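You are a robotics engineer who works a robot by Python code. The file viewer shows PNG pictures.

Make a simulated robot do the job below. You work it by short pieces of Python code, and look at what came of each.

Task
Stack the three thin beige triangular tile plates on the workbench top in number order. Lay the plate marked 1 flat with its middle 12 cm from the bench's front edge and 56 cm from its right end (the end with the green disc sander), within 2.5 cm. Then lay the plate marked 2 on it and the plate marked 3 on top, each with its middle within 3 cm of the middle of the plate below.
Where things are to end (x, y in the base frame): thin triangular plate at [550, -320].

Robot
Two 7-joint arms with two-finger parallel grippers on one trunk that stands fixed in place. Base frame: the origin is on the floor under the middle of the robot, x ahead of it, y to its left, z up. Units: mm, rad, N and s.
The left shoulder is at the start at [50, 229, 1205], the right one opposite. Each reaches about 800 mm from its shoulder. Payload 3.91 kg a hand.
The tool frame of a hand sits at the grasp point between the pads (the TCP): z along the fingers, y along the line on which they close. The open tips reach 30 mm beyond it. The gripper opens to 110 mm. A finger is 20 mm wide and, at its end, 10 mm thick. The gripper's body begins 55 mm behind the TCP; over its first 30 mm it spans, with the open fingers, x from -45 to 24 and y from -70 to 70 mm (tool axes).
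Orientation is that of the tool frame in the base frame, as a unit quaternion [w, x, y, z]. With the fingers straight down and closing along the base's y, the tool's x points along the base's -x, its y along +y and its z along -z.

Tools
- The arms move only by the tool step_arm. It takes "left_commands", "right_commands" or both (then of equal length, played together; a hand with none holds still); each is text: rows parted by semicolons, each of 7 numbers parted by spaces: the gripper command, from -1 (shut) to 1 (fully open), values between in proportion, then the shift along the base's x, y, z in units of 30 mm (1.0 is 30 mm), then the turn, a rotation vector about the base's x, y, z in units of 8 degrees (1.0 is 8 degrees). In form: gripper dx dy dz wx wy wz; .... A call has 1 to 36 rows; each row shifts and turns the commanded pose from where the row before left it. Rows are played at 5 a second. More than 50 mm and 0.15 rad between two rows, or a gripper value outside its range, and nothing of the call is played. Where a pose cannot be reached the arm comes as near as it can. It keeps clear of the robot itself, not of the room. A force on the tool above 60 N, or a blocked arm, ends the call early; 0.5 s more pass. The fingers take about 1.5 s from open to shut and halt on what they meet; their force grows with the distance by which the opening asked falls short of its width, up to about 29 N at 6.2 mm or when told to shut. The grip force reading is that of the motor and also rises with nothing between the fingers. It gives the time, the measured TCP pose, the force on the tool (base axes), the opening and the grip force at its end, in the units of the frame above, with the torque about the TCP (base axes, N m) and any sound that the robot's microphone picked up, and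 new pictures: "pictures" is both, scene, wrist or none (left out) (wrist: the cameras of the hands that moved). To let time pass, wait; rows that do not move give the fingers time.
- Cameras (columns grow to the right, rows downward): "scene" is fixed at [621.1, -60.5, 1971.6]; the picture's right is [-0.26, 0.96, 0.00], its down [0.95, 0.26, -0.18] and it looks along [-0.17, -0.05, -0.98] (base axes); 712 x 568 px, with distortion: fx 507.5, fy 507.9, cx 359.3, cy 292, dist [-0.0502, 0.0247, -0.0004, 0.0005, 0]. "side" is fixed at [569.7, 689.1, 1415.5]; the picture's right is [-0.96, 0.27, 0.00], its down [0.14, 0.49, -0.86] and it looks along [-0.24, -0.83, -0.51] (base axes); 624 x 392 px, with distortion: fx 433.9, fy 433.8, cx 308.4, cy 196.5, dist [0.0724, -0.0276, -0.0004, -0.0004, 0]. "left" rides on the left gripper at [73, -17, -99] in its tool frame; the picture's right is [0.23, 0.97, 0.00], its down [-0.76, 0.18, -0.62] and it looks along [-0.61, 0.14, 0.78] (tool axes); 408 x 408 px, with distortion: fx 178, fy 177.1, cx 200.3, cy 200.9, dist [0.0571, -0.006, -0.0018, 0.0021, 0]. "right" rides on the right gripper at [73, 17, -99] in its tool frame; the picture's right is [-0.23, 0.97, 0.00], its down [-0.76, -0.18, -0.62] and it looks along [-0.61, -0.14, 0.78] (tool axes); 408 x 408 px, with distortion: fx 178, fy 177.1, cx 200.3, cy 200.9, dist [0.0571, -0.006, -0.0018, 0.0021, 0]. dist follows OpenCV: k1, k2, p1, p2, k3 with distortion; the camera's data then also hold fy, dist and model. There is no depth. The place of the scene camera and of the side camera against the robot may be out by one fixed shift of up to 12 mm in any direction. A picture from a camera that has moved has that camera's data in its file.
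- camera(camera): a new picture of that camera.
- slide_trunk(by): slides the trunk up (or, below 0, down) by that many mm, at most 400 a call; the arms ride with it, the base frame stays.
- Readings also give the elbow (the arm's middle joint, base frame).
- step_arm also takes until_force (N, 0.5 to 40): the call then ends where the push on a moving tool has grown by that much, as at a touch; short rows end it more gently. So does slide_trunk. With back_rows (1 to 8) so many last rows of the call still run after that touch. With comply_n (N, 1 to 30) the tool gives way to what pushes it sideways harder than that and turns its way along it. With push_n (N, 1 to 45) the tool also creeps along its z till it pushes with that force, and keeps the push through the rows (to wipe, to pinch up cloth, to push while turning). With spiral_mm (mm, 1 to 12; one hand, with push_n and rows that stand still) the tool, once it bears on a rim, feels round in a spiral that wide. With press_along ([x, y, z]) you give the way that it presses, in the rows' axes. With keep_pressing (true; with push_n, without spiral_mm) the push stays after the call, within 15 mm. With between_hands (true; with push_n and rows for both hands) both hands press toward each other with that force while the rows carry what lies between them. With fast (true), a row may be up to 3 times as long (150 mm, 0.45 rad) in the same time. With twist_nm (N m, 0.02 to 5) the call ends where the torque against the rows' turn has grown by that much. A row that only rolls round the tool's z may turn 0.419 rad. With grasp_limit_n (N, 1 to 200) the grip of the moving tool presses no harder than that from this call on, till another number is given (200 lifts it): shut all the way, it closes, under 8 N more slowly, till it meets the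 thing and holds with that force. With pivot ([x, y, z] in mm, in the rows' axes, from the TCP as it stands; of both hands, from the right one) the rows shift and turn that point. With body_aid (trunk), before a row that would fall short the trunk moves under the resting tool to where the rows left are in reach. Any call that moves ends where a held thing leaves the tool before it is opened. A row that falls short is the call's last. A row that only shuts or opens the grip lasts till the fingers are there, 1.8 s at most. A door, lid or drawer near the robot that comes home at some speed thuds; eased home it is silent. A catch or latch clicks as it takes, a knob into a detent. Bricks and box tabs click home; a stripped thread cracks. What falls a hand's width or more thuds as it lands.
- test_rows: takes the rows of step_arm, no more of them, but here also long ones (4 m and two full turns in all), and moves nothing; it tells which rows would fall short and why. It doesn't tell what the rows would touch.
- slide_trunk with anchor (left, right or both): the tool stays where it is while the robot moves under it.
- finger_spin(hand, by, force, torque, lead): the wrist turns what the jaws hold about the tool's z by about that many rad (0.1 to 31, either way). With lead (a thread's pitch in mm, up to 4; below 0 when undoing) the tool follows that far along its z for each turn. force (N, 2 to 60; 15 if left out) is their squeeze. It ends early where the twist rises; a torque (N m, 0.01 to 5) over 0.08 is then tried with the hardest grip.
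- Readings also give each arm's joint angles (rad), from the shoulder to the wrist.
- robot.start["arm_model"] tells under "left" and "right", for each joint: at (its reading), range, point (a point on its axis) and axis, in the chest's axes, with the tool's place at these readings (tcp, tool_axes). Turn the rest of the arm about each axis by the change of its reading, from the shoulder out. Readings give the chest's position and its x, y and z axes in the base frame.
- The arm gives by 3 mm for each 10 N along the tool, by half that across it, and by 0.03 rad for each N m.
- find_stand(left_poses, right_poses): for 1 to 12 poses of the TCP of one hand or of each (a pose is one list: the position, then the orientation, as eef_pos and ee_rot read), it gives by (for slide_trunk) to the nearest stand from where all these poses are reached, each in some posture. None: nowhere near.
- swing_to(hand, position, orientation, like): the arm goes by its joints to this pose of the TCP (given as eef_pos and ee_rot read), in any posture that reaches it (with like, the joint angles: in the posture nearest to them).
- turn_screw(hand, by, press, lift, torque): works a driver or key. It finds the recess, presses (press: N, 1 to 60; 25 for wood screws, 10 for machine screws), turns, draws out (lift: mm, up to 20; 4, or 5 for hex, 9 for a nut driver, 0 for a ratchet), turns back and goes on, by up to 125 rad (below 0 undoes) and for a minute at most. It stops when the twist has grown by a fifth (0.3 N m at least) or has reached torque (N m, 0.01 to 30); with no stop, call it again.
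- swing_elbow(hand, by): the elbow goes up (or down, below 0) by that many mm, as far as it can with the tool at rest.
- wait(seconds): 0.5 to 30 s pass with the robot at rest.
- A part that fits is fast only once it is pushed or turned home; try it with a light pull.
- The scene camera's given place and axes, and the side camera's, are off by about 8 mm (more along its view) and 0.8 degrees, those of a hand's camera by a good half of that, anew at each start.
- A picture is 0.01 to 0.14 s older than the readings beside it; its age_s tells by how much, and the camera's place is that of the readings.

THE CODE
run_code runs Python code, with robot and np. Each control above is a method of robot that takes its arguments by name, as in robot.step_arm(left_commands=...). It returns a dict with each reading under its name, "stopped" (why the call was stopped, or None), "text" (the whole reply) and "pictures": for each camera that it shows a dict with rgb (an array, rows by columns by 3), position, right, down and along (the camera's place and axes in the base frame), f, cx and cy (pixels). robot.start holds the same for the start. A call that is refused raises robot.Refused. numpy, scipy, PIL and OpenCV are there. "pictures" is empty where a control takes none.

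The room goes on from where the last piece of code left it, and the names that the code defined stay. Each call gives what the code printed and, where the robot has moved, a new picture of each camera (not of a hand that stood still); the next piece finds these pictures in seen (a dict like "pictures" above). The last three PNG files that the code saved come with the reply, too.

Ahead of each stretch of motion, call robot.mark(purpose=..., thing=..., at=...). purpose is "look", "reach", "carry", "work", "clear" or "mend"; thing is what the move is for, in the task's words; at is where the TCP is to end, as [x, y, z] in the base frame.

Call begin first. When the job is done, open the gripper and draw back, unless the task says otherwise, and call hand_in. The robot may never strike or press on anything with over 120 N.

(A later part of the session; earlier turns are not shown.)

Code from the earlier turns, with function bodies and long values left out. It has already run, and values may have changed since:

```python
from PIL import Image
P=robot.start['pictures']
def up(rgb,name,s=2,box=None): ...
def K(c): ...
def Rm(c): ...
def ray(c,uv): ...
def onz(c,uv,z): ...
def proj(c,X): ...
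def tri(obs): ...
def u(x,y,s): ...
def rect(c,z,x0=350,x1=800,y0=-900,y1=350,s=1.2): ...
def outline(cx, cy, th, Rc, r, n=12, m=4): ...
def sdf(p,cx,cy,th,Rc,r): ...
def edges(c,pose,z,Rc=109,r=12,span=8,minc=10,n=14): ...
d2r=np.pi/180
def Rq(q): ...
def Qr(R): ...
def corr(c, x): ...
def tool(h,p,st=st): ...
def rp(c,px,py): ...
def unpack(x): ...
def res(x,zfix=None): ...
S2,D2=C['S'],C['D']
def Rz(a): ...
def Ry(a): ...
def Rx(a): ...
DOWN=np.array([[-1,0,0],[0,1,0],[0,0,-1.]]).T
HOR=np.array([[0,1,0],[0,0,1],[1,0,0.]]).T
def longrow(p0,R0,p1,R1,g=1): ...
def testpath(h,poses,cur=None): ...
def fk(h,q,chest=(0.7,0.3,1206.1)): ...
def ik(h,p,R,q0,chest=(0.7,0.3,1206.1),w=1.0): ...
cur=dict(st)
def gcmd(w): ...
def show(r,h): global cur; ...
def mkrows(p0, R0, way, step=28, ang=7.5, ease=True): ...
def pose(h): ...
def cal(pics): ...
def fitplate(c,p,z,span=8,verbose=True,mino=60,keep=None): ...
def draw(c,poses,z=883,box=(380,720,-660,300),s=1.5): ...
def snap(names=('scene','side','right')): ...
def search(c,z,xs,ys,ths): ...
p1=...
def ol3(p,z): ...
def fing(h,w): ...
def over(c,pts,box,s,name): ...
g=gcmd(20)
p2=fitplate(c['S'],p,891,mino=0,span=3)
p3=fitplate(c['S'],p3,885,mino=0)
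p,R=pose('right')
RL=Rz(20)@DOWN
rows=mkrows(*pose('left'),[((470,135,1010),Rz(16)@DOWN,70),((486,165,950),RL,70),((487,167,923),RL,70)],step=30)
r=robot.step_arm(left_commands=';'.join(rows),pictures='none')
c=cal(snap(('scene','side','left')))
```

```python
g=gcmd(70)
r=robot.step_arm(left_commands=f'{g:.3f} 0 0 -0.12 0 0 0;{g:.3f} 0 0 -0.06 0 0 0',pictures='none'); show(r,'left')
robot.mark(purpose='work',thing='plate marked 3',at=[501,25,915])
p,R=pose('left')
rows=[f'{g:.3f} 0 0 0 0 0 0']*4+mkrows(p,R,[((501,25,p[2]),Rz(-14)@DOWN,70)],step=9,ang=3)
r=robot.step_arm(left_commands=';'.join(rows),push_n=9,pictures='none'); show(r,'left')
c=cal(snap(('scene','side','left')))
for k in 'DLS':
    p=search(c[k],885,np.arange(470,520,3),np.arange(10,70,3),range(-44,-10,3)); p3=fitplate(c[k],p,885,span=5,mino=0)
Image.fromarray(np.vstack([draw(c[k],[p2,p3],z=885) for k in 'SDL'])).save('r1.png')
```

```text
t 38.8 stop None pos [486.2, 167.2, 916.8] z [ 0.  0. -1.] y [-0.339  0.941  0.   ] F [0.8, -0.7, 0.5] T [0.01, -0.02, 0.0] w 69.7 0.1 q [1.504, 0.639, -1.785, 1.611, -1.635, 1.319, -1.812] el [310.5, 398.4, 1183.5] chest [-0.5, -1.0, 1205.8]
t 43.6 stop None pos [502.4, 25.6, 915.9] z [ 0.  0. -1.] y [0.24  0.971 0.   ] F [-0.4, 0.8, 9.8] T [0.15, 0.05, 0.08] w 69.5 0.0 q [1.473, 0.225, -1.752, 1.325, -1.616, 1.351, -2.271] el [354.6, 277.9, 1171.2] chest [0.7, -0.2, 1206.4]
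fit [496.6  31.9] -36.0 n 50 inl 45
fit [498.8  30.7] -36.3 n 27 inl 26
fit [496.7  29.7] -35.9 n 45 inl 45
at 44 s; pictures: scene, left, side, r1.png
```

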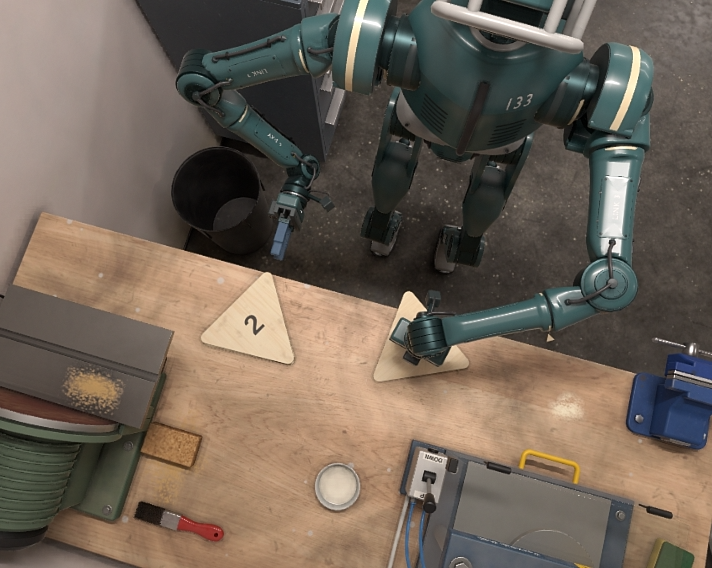

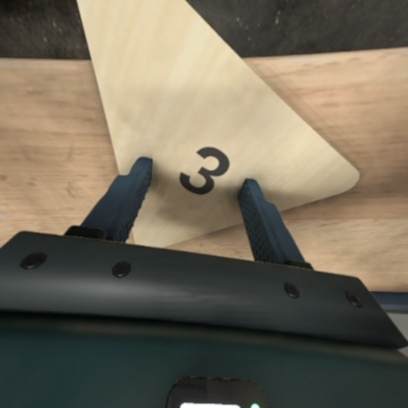

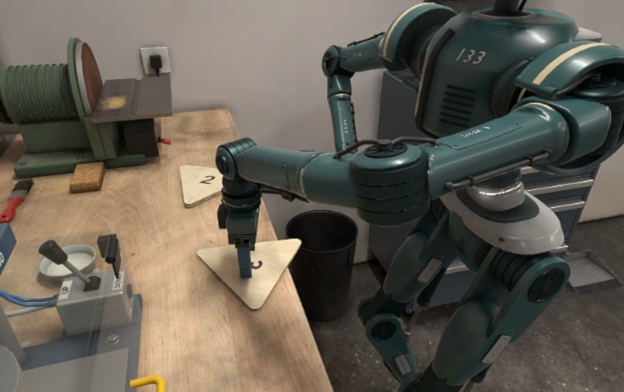

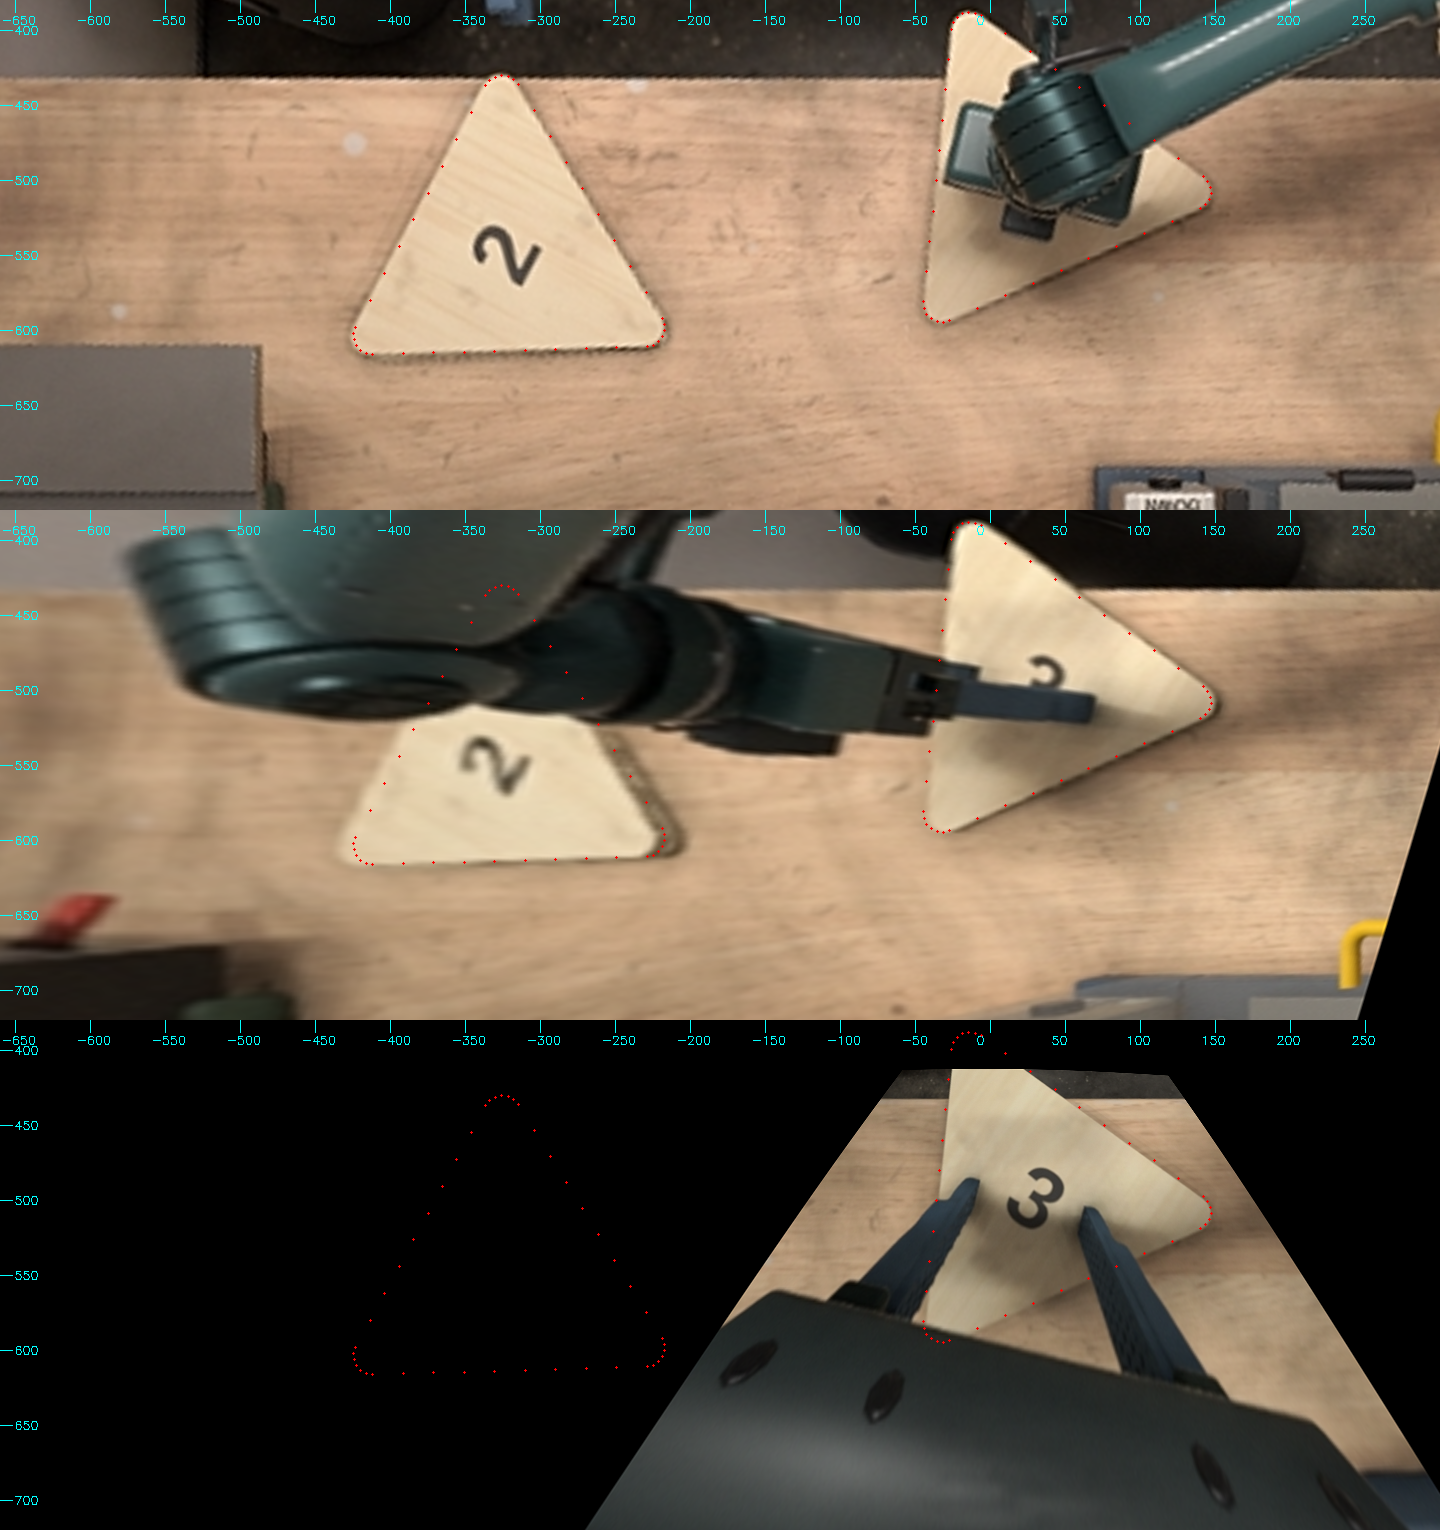

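```python
robot.mark(purpose='clear',thing='plate marked 3',at=[440,190,1050])
p,R=pose('left')
rows=mkrows(p,R,[(p+[0,1,24],R,70),((485,80,1000),Rz(-8)@DOWN,110),((440,190,1050),DOWN,110)],step=32)
r=robot.step_arm(left_commands=';'.join(rows),pictures='none'); show(r,'left')
c=cal(snap(('scene',))); p3=fitplate(c['S'],p3,885,mino=0)
yaw=(np.degrees(p3[2])+240-180)%120; print('yaw',yaw)
assert 18<yaw<30
R3=Rz(yaw)@HOR; a=R3[:,2]; T3=np.r_[p3[:2],883.7]-115.3*a; print(T3)
robot.mark(purpose='reach',thing='plate marked 3',at=[float(v) for v in T3.round()])
rows=mkrows(*pose('right'),[((345,-120,883),Rz(yaw*0.8)@HOR,30),(T3-52*a+[0,-8,0],R3,30),(T3-42*a,R3,30)],step=30)
t=robot.test_rows(right_commands=';'.join(rows))['text']; print(len(rows),t); assert 'every row' in t
r=robot.step_arm(right_commands=';'.join(rows),pictures='none'); show(r,'right')
c=cal(snap()); p3b=fitplate(c['S'],p3,885,mino=0)
over(c['R'],[(ol3(p3b,885),(255,0,0)),(fing('right',30),(0,255,255))],(130,0,280,230),5,'a.png')
```

```text
t 45.8 stop None pos [440.3, 190.1, 1045.6] z [ 0.004  0.002 -1.   ] y [0.004 1.    0.002] F [0.2, 0.4, -0.9] T [-0.06, 0.03, 0.01] w 109.6 0.1 q [1.703, 0.815, -1.639, 1.88, -1.478, 1.571, -2.084] el [273.5, 439.1, 1232.1] chest [0.5, 0.5, 1203.7]
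fit [496.4  29.5] -35.9 n 66 inl 65
yaw 24.10082517386786
[391.15280386 -17.55299656 883.7       ]
11 every row is in reach
t 48.3 stop None pos [352.7, -35.2, 882.8] z [0.913 0.409 0.001] y [-0.003  0.003  1.   ] F [0.6, -1.1, 0.6] T [0.02, -0.02, 0.0] w 29.5 0.0 q [0.792, 0.567, -2.044, 1.993, -1.117, -1.408, -2.773] el [235.1, -379.7, 1007.8] chest [0.4, 0.4, 1203.2]
fit [496.4  29.5] -35.9 n 66 inl 65
at 48 s; pictures: scene, right, left, side, a.png
```

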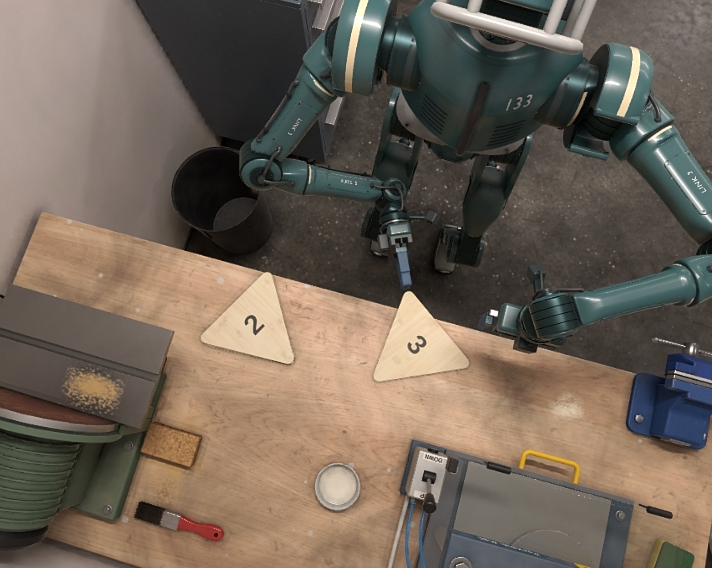

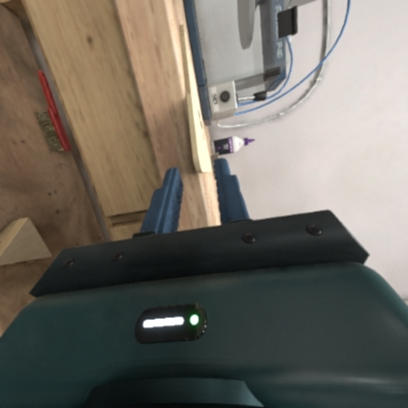

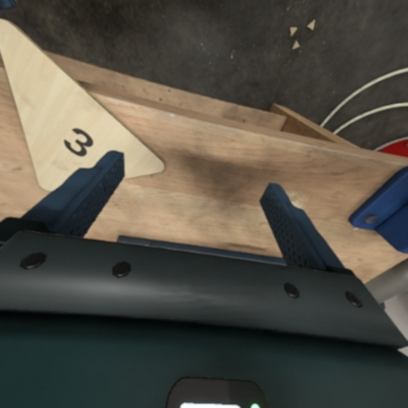

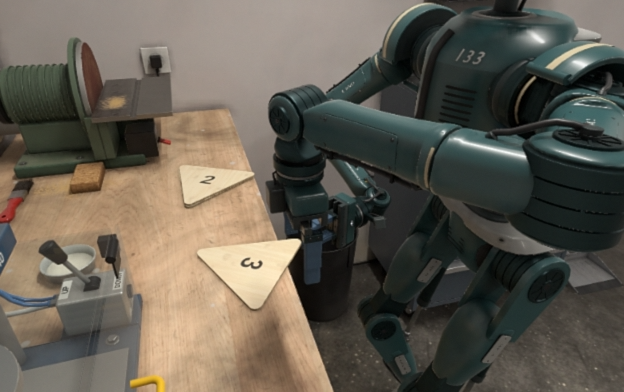

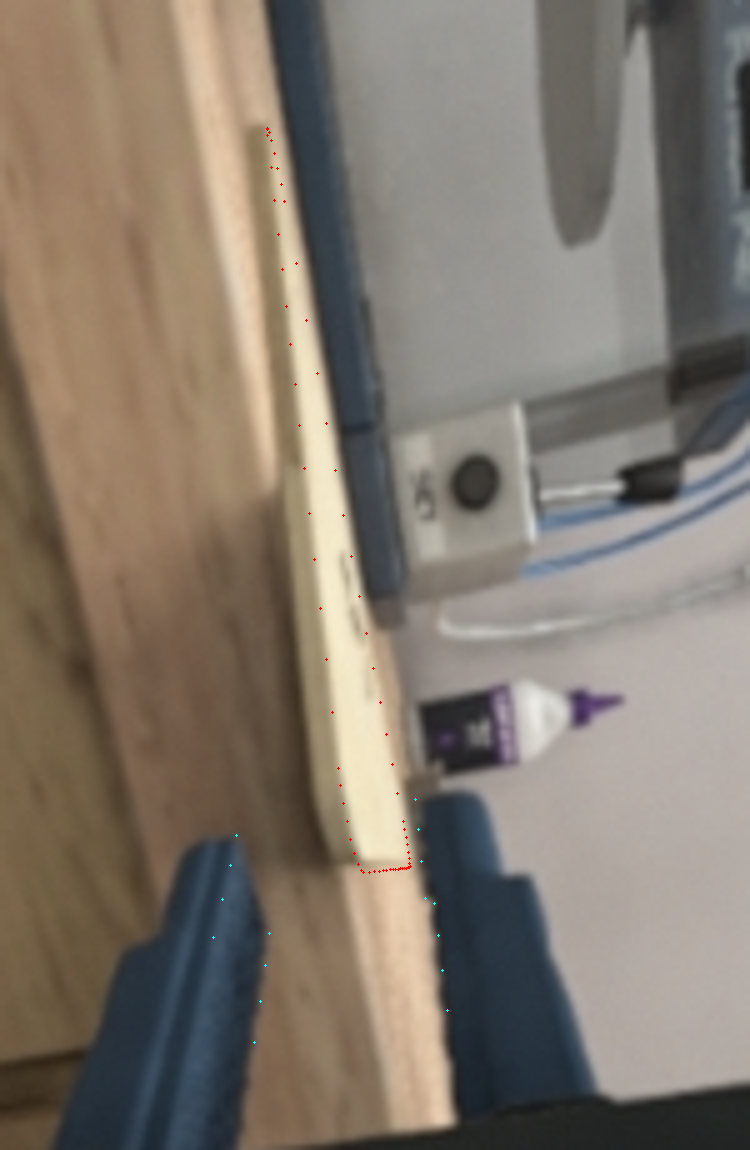

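```python
p,R=pose('right')
rows=mkrows(p,R,[(T3,R3,20)],step=16)
r=robot.step_arm(right_commands=';'.join(rows),pictures='none'); show(r,'right')
p,R=pose('right'); assert abs(p[2]-883.7)<2.5
r=robot.step_arm(right_commands='-1 0 0 0 0 0 0;-1 0 0 0 0 0 0',pictures='none'); show(r,'right')
assert 4<r['right_gripper_width']<8
c=cal(snap(('scene',))); p3=fitplate(c['S'],p3,885,mino=0)
pg,Rg=pose('right'); off=Rg.T@(np.r_[p3[:2],pg[2]]-pg); dth=np.degrees(p3[2])+60-np.degrees(np.arctan2(Rg[1,2],Rg[0,2])); print(off,dth)
p2=fitplate(c['S'],p2,891,mino=0,span=3)
```

```text
t 49.5 stop None pos [390.7, -18.2, 883.0] z [ 0.911  0.413 -0.001] y [-0.001  0.004  1.   ] F [-0.1, 0.1, -0.5] T [0.01, -0.01, -0.01] w 20.7 0.1 q [0.836, 0.522, -1.986, 1.909, -1.044, -1.326, -2.747] el [250.0, -368.3, 1013.3] chest [0.5, 0.4, 1203.2]
t 50.5 stop None pos [390.9, -17.9, 882.7] z [0.911 0.413 0.002] y [-0.002 -0.002  1.   ] F [0.0, 0.2, -0.5] T [-0.08, -0.01, 0.0] w 5.8 28.7 q [0.834, 0.52, -1.984, 1.908, -1.045, -1.325, -2.74] el [251.3, -367.0, 1014.3] chest [0.5, 0.4, 1203.2]
fit [496.4  29.5] -35.9 n 60 inl 59
[ -0.3279909   -0.27453031 115.64454485] -0.2658986218769748
fit [ 548.4 -322.4] 181.7 n 66 inl 66
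at 51 s; pictures: scene, right, side
```

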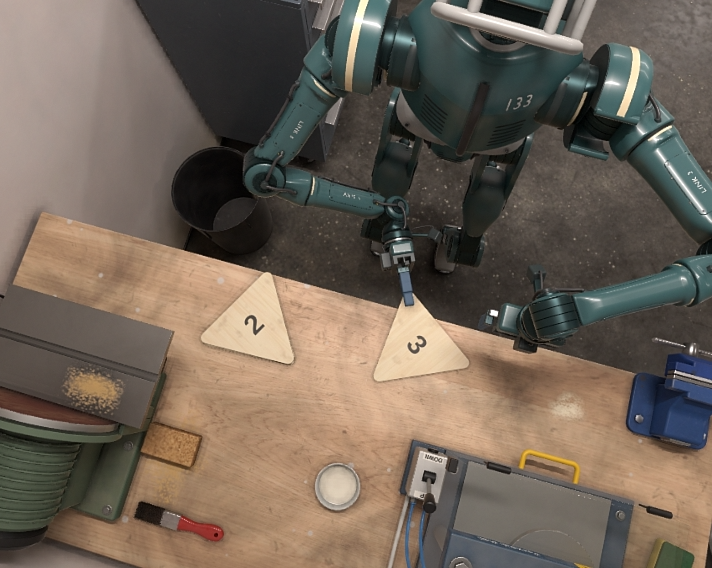

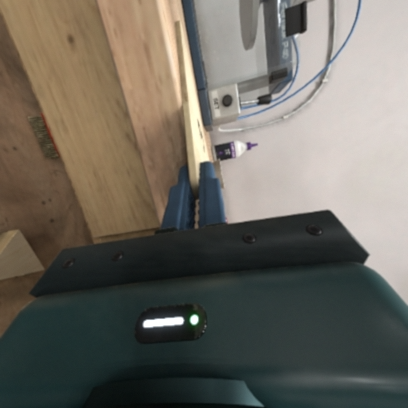

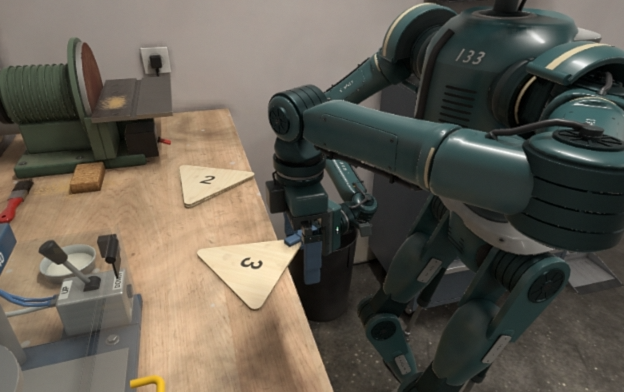

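```python
robot.mark(purpose='carry',thing='plate marked 3',at=[393,-327,896])
p,R=pose('right'); R4=Rz(2.3)@HOR
rows=mkrows(p,R,[(p+[0,0,14],R,0),(p+[0,-20,36],Rz(22)@HOR,0),((393,-260,921),Rz(5)@HOR,0),((393.5,-320,916),R4,0),((393.5,-327,909),R4,0),((393.5,-327,901.5),R4,0)],step=22)
t=robot.test_rows(right_commands=';'.join(rows))['text']; print(len(rows),t); assert 'every row' in t
r=robot.step_arm(right_commands=';'.join(rows),pictures='none'); show(r,'right')
c=cal(snap())
zz=pose('right')[0][2]+2
pS=fitplate(c['S'],(509,-323,182*d2r),zz,mino=0)
over(c['R'],[(ol3(pS,zz),(255,0,0)),(ol3(p2,891),(0,255,0))],(130,0,280,230),5,'a.png')
over(c['D'],[(ol3(pS,zz),(255,0,0)),(ol3(p2,891),(0,255,0))],(170,130,350,250),7,'b.png')
```

```text
17 every row is in reach
t 54.4 stop None pos [393.5, -326.9, 902.3] z [ 0.999  0.04  -0.01 ] y [0.01  0.002 1.   ] F [-0.4, 0.0, -1.0] T [-0.01, 0.09, 0.0] w 5.8 28.9 q [0.871, 1.271, -2.03, 2.037, -1.206, -1.306, -2.32] el [128.8, -520.9, 1129.2] chest [0.6, 0.4, 1203.6]
fit [ 509.6 -321.3] 181.9 n 60 inl 60
at 54 s; pictures: scene, right, side, a.png, b.png
```

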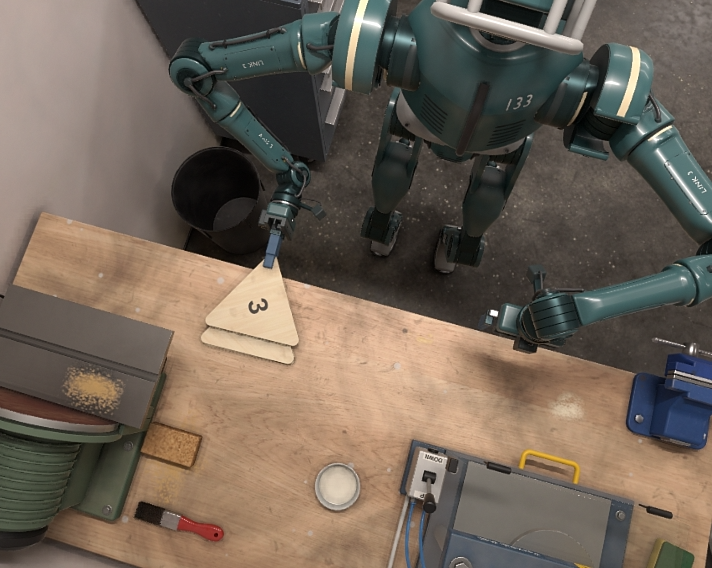

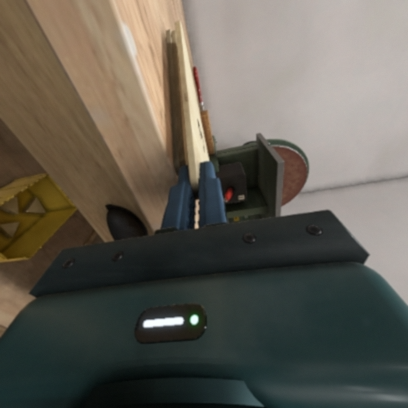

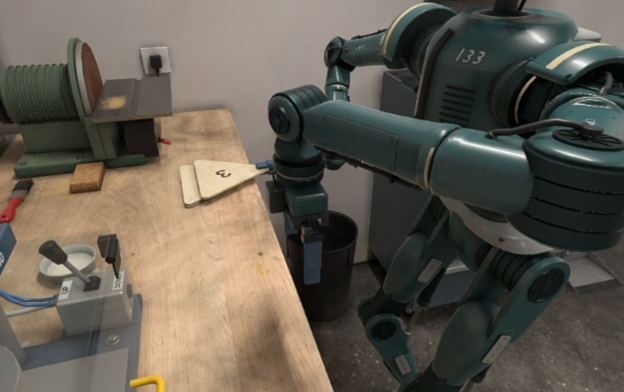

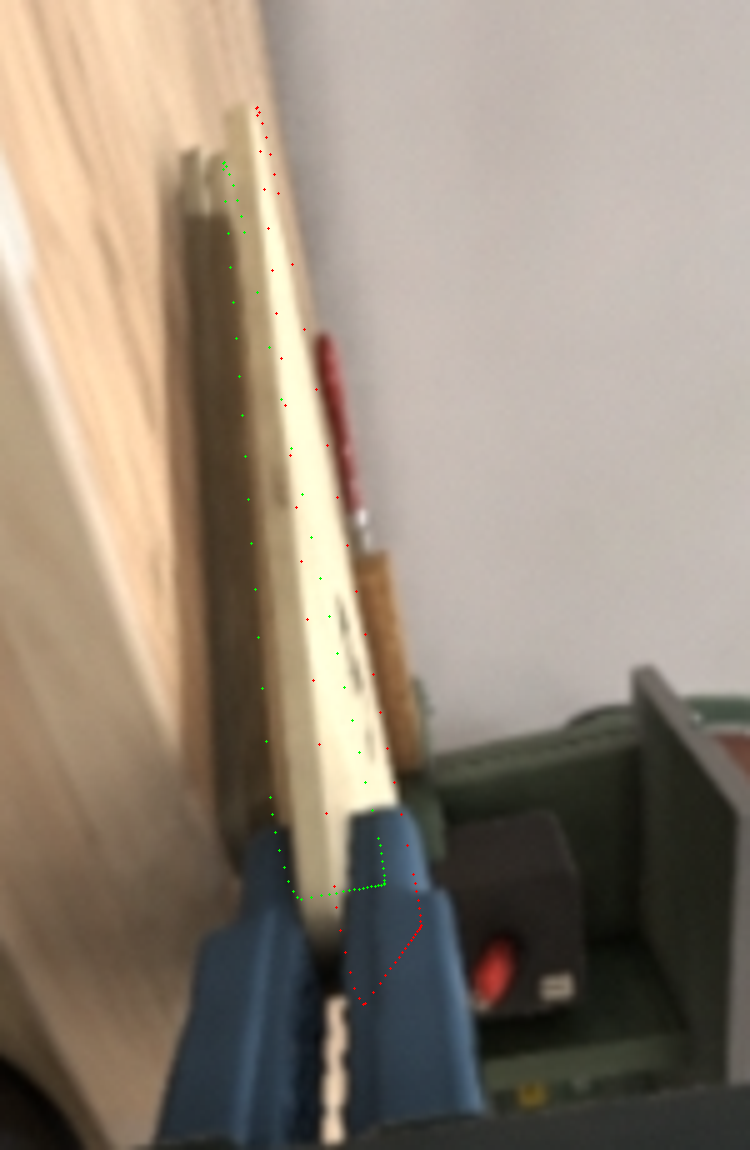

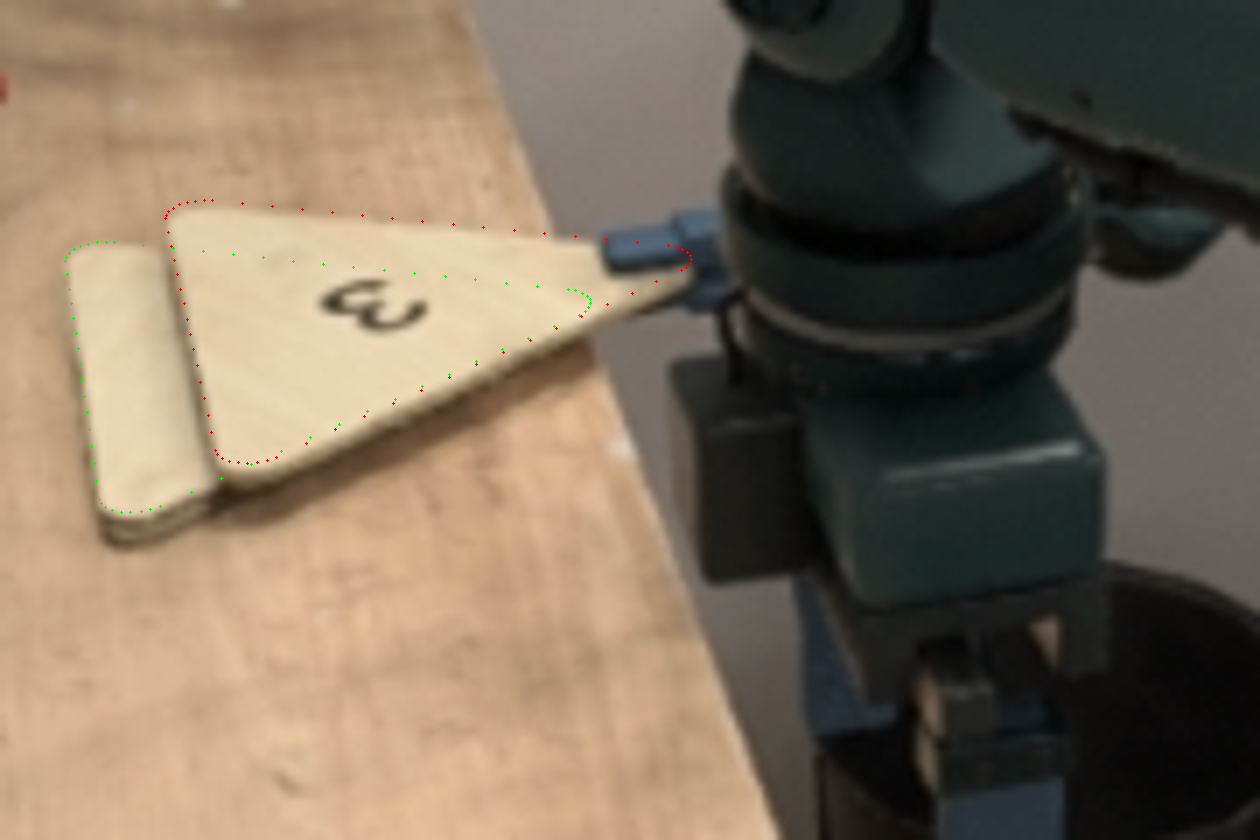

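```python
p,R=pose('right')
rows=[longrow(p,R,(393,-328,898.3),R4,-1),longrow(np.array((393,-328,898.3)),R4,(393,-328.3,896),R4,-1),'-1 0 0 0 0 0 0']
r=robot.step_arm(right_commands=';'.join(rows),pictures='none'); show(r,'right')
assert pose('right')[0][2]<898
robot.mark(purpose='clear',thing='plate marked 3',at=[352,-328,881])
g=gcmd(20); p,R=pose('right')
rows=[f'{g:.3f} 0 0 0 0 0 0']+mkrows(p,R,[((359,p[1]-1,p[2]-1),R,20),((352,p[1]-1,889),R,20),((353,p[1]-1,880),R,20)],step=16)
r=robot.step_arm(right_commands=';'.join(rows),pictures='none'); show(r,'right')
c=cal(snap())
p3=fitplate(c['S'],pS,897,mino=0)
over(c['R'],[(ol3(p3,897),(255,0,0)),(ol3(p2,891),(0,255,0)),(fing('right',20),(0,255,255))],(130,0,280,230),5,'a.png')
```

```text
t 55.1 stop None pos [394.1, -328.5, 896.4] z [0.999 0.039 0.007] y [-0.007 -0.003  1.   ] F [-0.9, 0.5, -0.8] T [-0.03, 0.07, 0.0] w 5.8 28.8 q [0.855, 1.25, -2.032, 2.005, -1.225, -1.33, -2.295] el [133.1, -519.1, 1123.9] chest [0.6, 0.4, 1203.6]
t 57.4 stop None pos [351.8, -329.6, 879.3] z [0.999 0.041 0.009] y [-0.009 -0.003  1.   ] F [0.5, 0.1, -0.3] T [0.0, 0.01, 0.0] w 20.5 0.2 q [0.789, 1.237, -2.107, 1.995, -1.3, -1.45, -2.269] el [125.3, -513.1, 1114.2] chest [1.0, -0.2, 1205.0]
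fit [ 508.8 -322.6] 181.9 n 66 inl 66
at 57 s; pictures: scene, right, side, a.png
```

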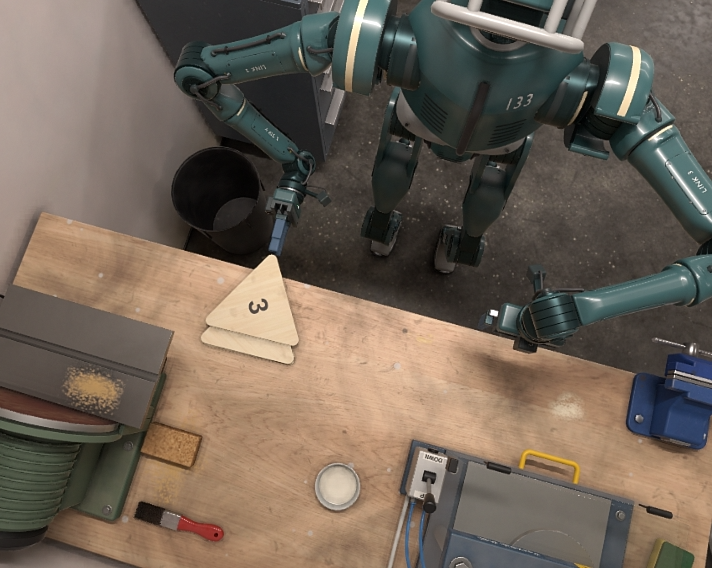

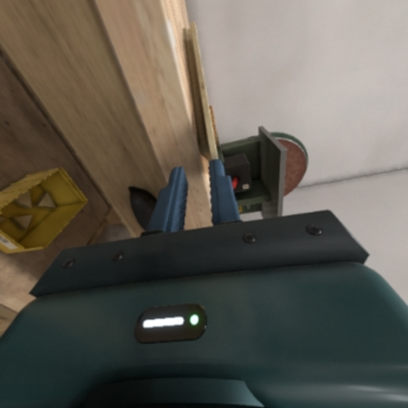

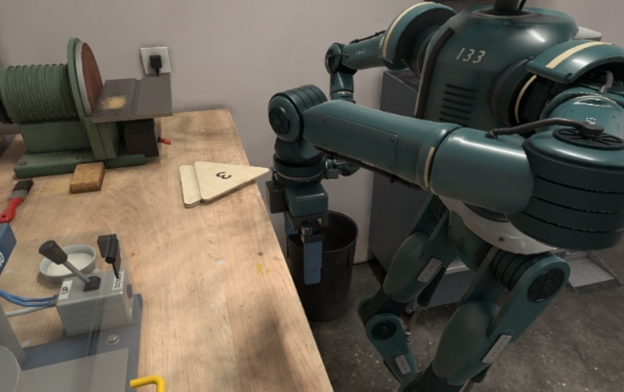

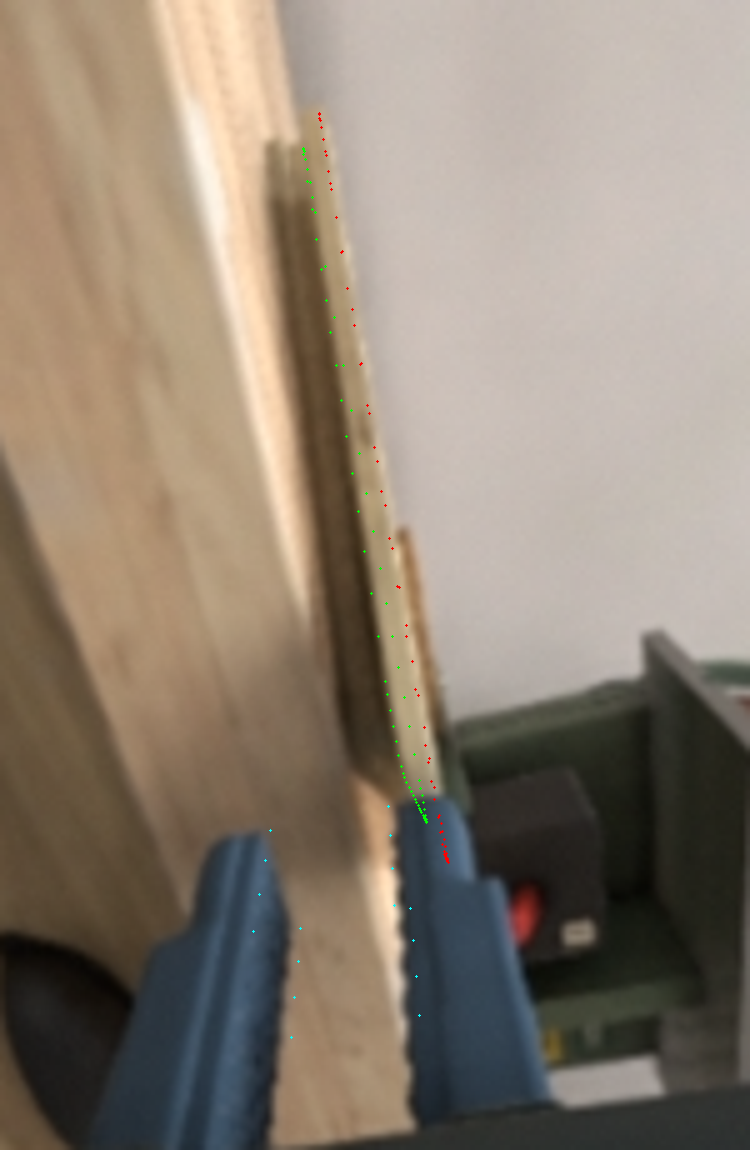

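```python
robot.mark(purpose='work',thing='plate marked 3',at=[399,-327,881])
p,R=pose('right')
rows=[longrow(p,R,(356,-328.5,880.5),R,g)]+mkrows((356,-328.5,880.5),R,[((398,-327,880.5),R,20)],step=5)
r=robot.step_arm(right_commands=';'.join(rows),until_force=5,pictures='none'); show(r,'right')
c=cal(snap())
p=search(c['S'],897,np.arange(505,556,2),np.arange(-335,-305,2),range(174,192,2)); p3=fitplate(c['S'],p,897,mino=0,span=3)
over(c['R'],[(ol3(p3,897),(255,0,0))],(130,0,280,230),5,'a.png')
```

```text
t 60.1 stop None pos [397.8, -326.5, 881.8] z [0.999 0.039 0.007] y [-0.007 -0.003  1.   ] F [-0.3, 0.0, 0.4] T [0.02, 0.04, -0.02] w 20.5 0.0 q [0.846, 1.199, -2.042, 1.944, -1.22, -1.349, -2.272] el [141.0, -512.3, 1113.8] chest [1.0, -0.2, 1205.0]
fit [ 546.  -320.8] 182.0 n 66 inl 66
at 60 s; pictures: scene, right, side, a.png
```

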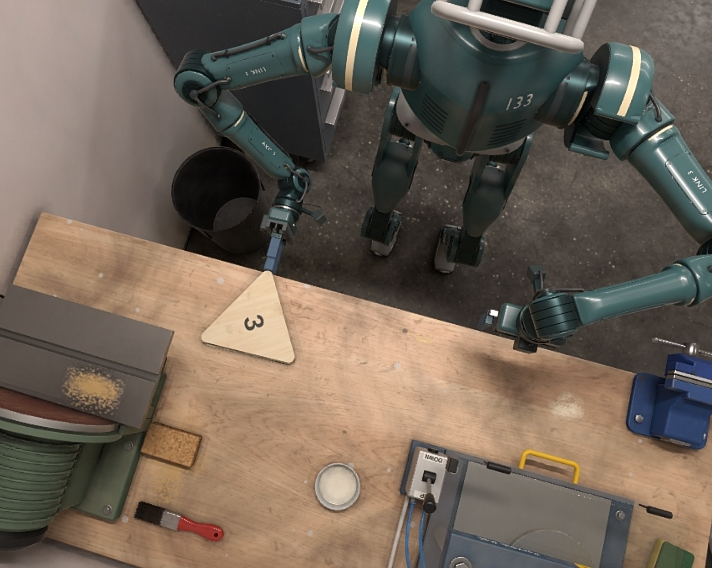

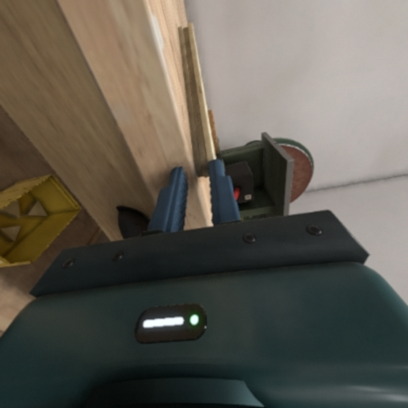

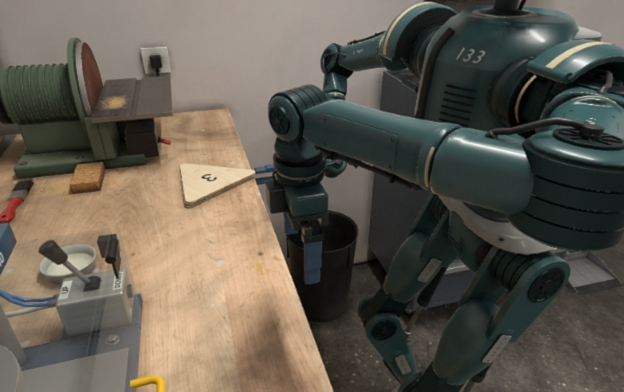

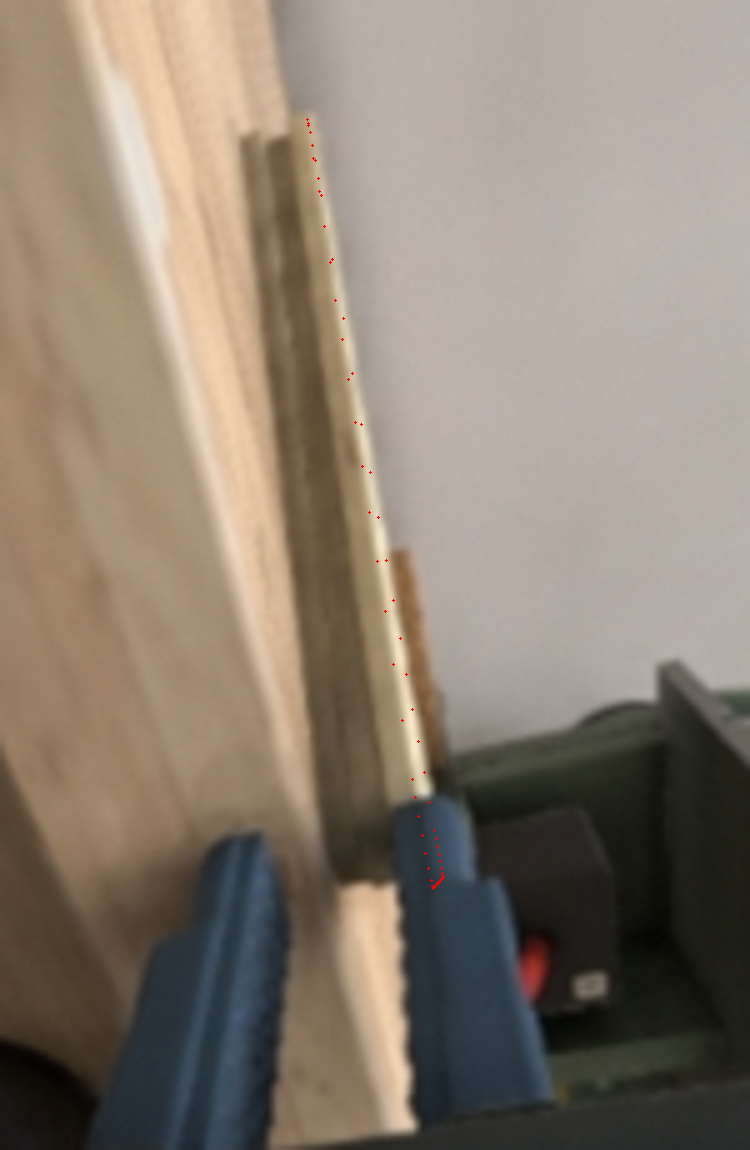

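```python
robot.mark(purpose='clear',thing='plate marked 3',at=[315,-380,930])
p,R=pose('right')
rows=mkrows(p,R,[((360,-330,884),R,20),((315,-380,930),R,110)],step=18)
t=robot.test_rows(right_commands=';'.join(rows))['text']; print(len(rows),t); assert 'every row' in t
r=robot.step_arm(right_commands=';'.join(rows),pictures='none'); show(r,'right')
pics=snap(); c=cal(pics)
p3=fitplate(c['S'],p3,897,mino=0,span=3); fitplate(c['D'],p3,897,mino=0,span=4)
print('plate 1 from front edge',p1[0]-431,'from right end',p1[1]+882.6)
a=np.asarray(P['scene']['rgb']).astype(np.uint8); b=np.asarray(pics['scene']['rgb']).astype(np.uint8)
Image.fromarray(np.hstack([a,b])).save('cmp.png')
over(c['D'],[(ol3(p1,885),(0,255,0))],(150,120,290,230),7,'b.png')
over(c['R'],[],(60,0,330,230),4,'a.png')
```

```text
8 every row is in reach
t 62.0 stop None pos [314.0, -380.4, 929.4] z [0.999 0.039 0.001] y [-0.001 -0.007  1.   ] F [0.0, -0.3, 0.1] T [-0.02, -0.04, -0.02] w 110.3 0.2 q [0.778, 1.546, -2.093, 2.143, -1.449, -1.344, -2.166] el [60.6, -537.5, 1181.4] chest [1.0, -0.2, 1205.0]
fit [ 546.2 -320.8] 182.0 n 66 inl 66
fit [ 545.8 -317.1] 182.0 n 66 inl 60
plate 1 from front edge 120.35140793921687 from right end 561.3935488693544
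at 62 s; pictures: scene, right, side, cmp.png, b.png, a.png
```

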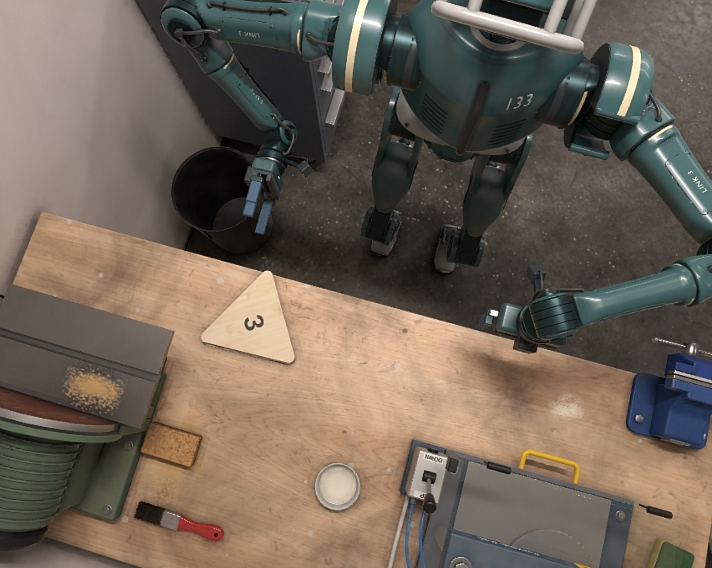

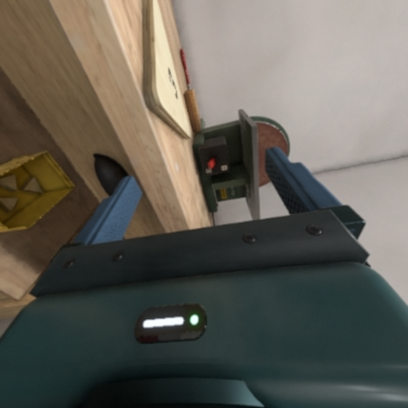

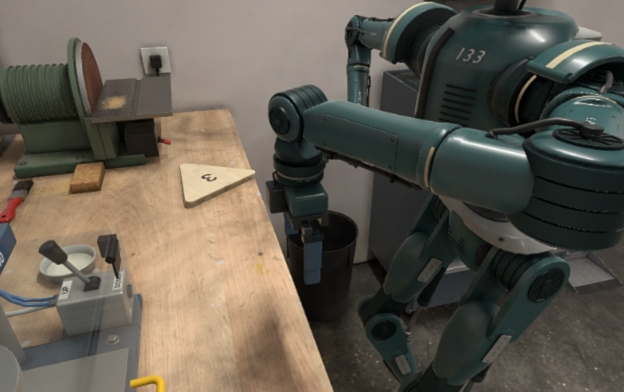

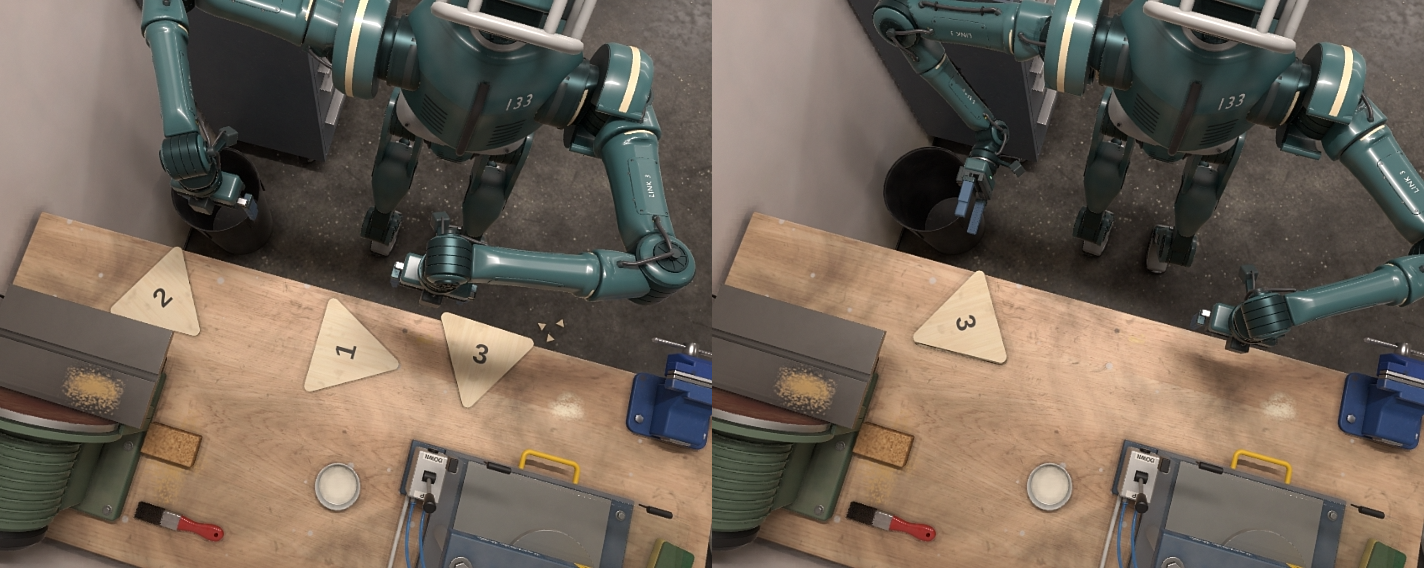

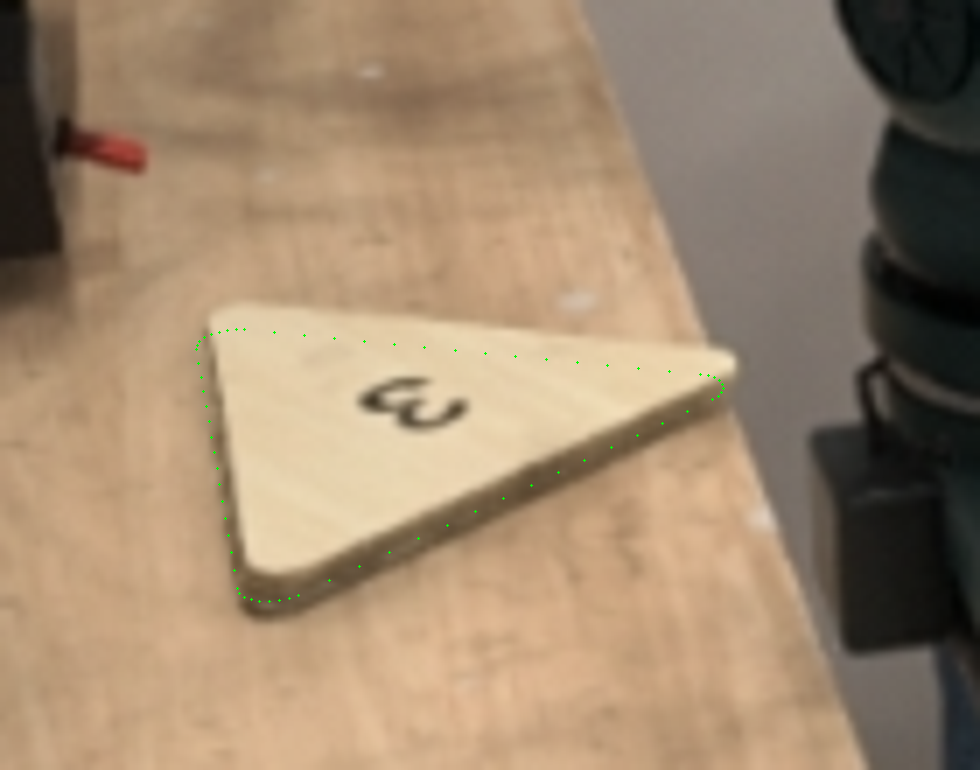

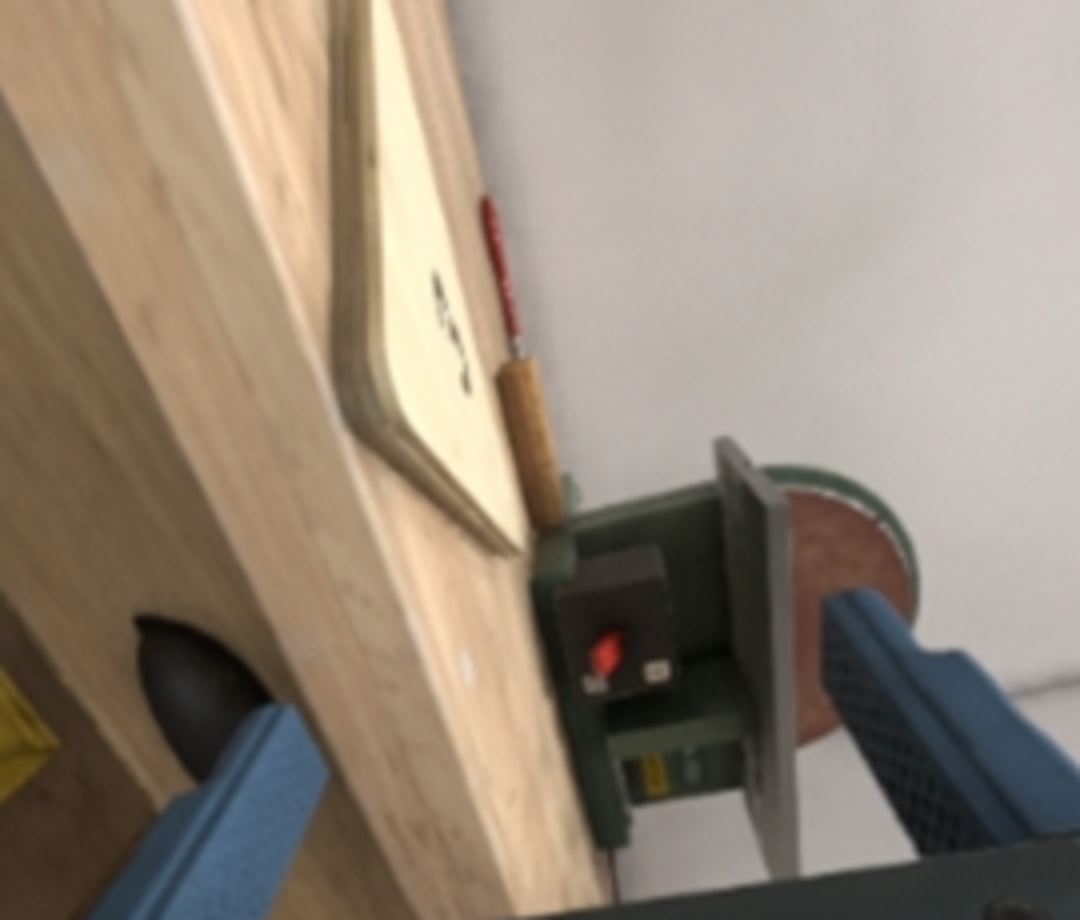

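Request:
hand_in()

```text
Handed in.
```

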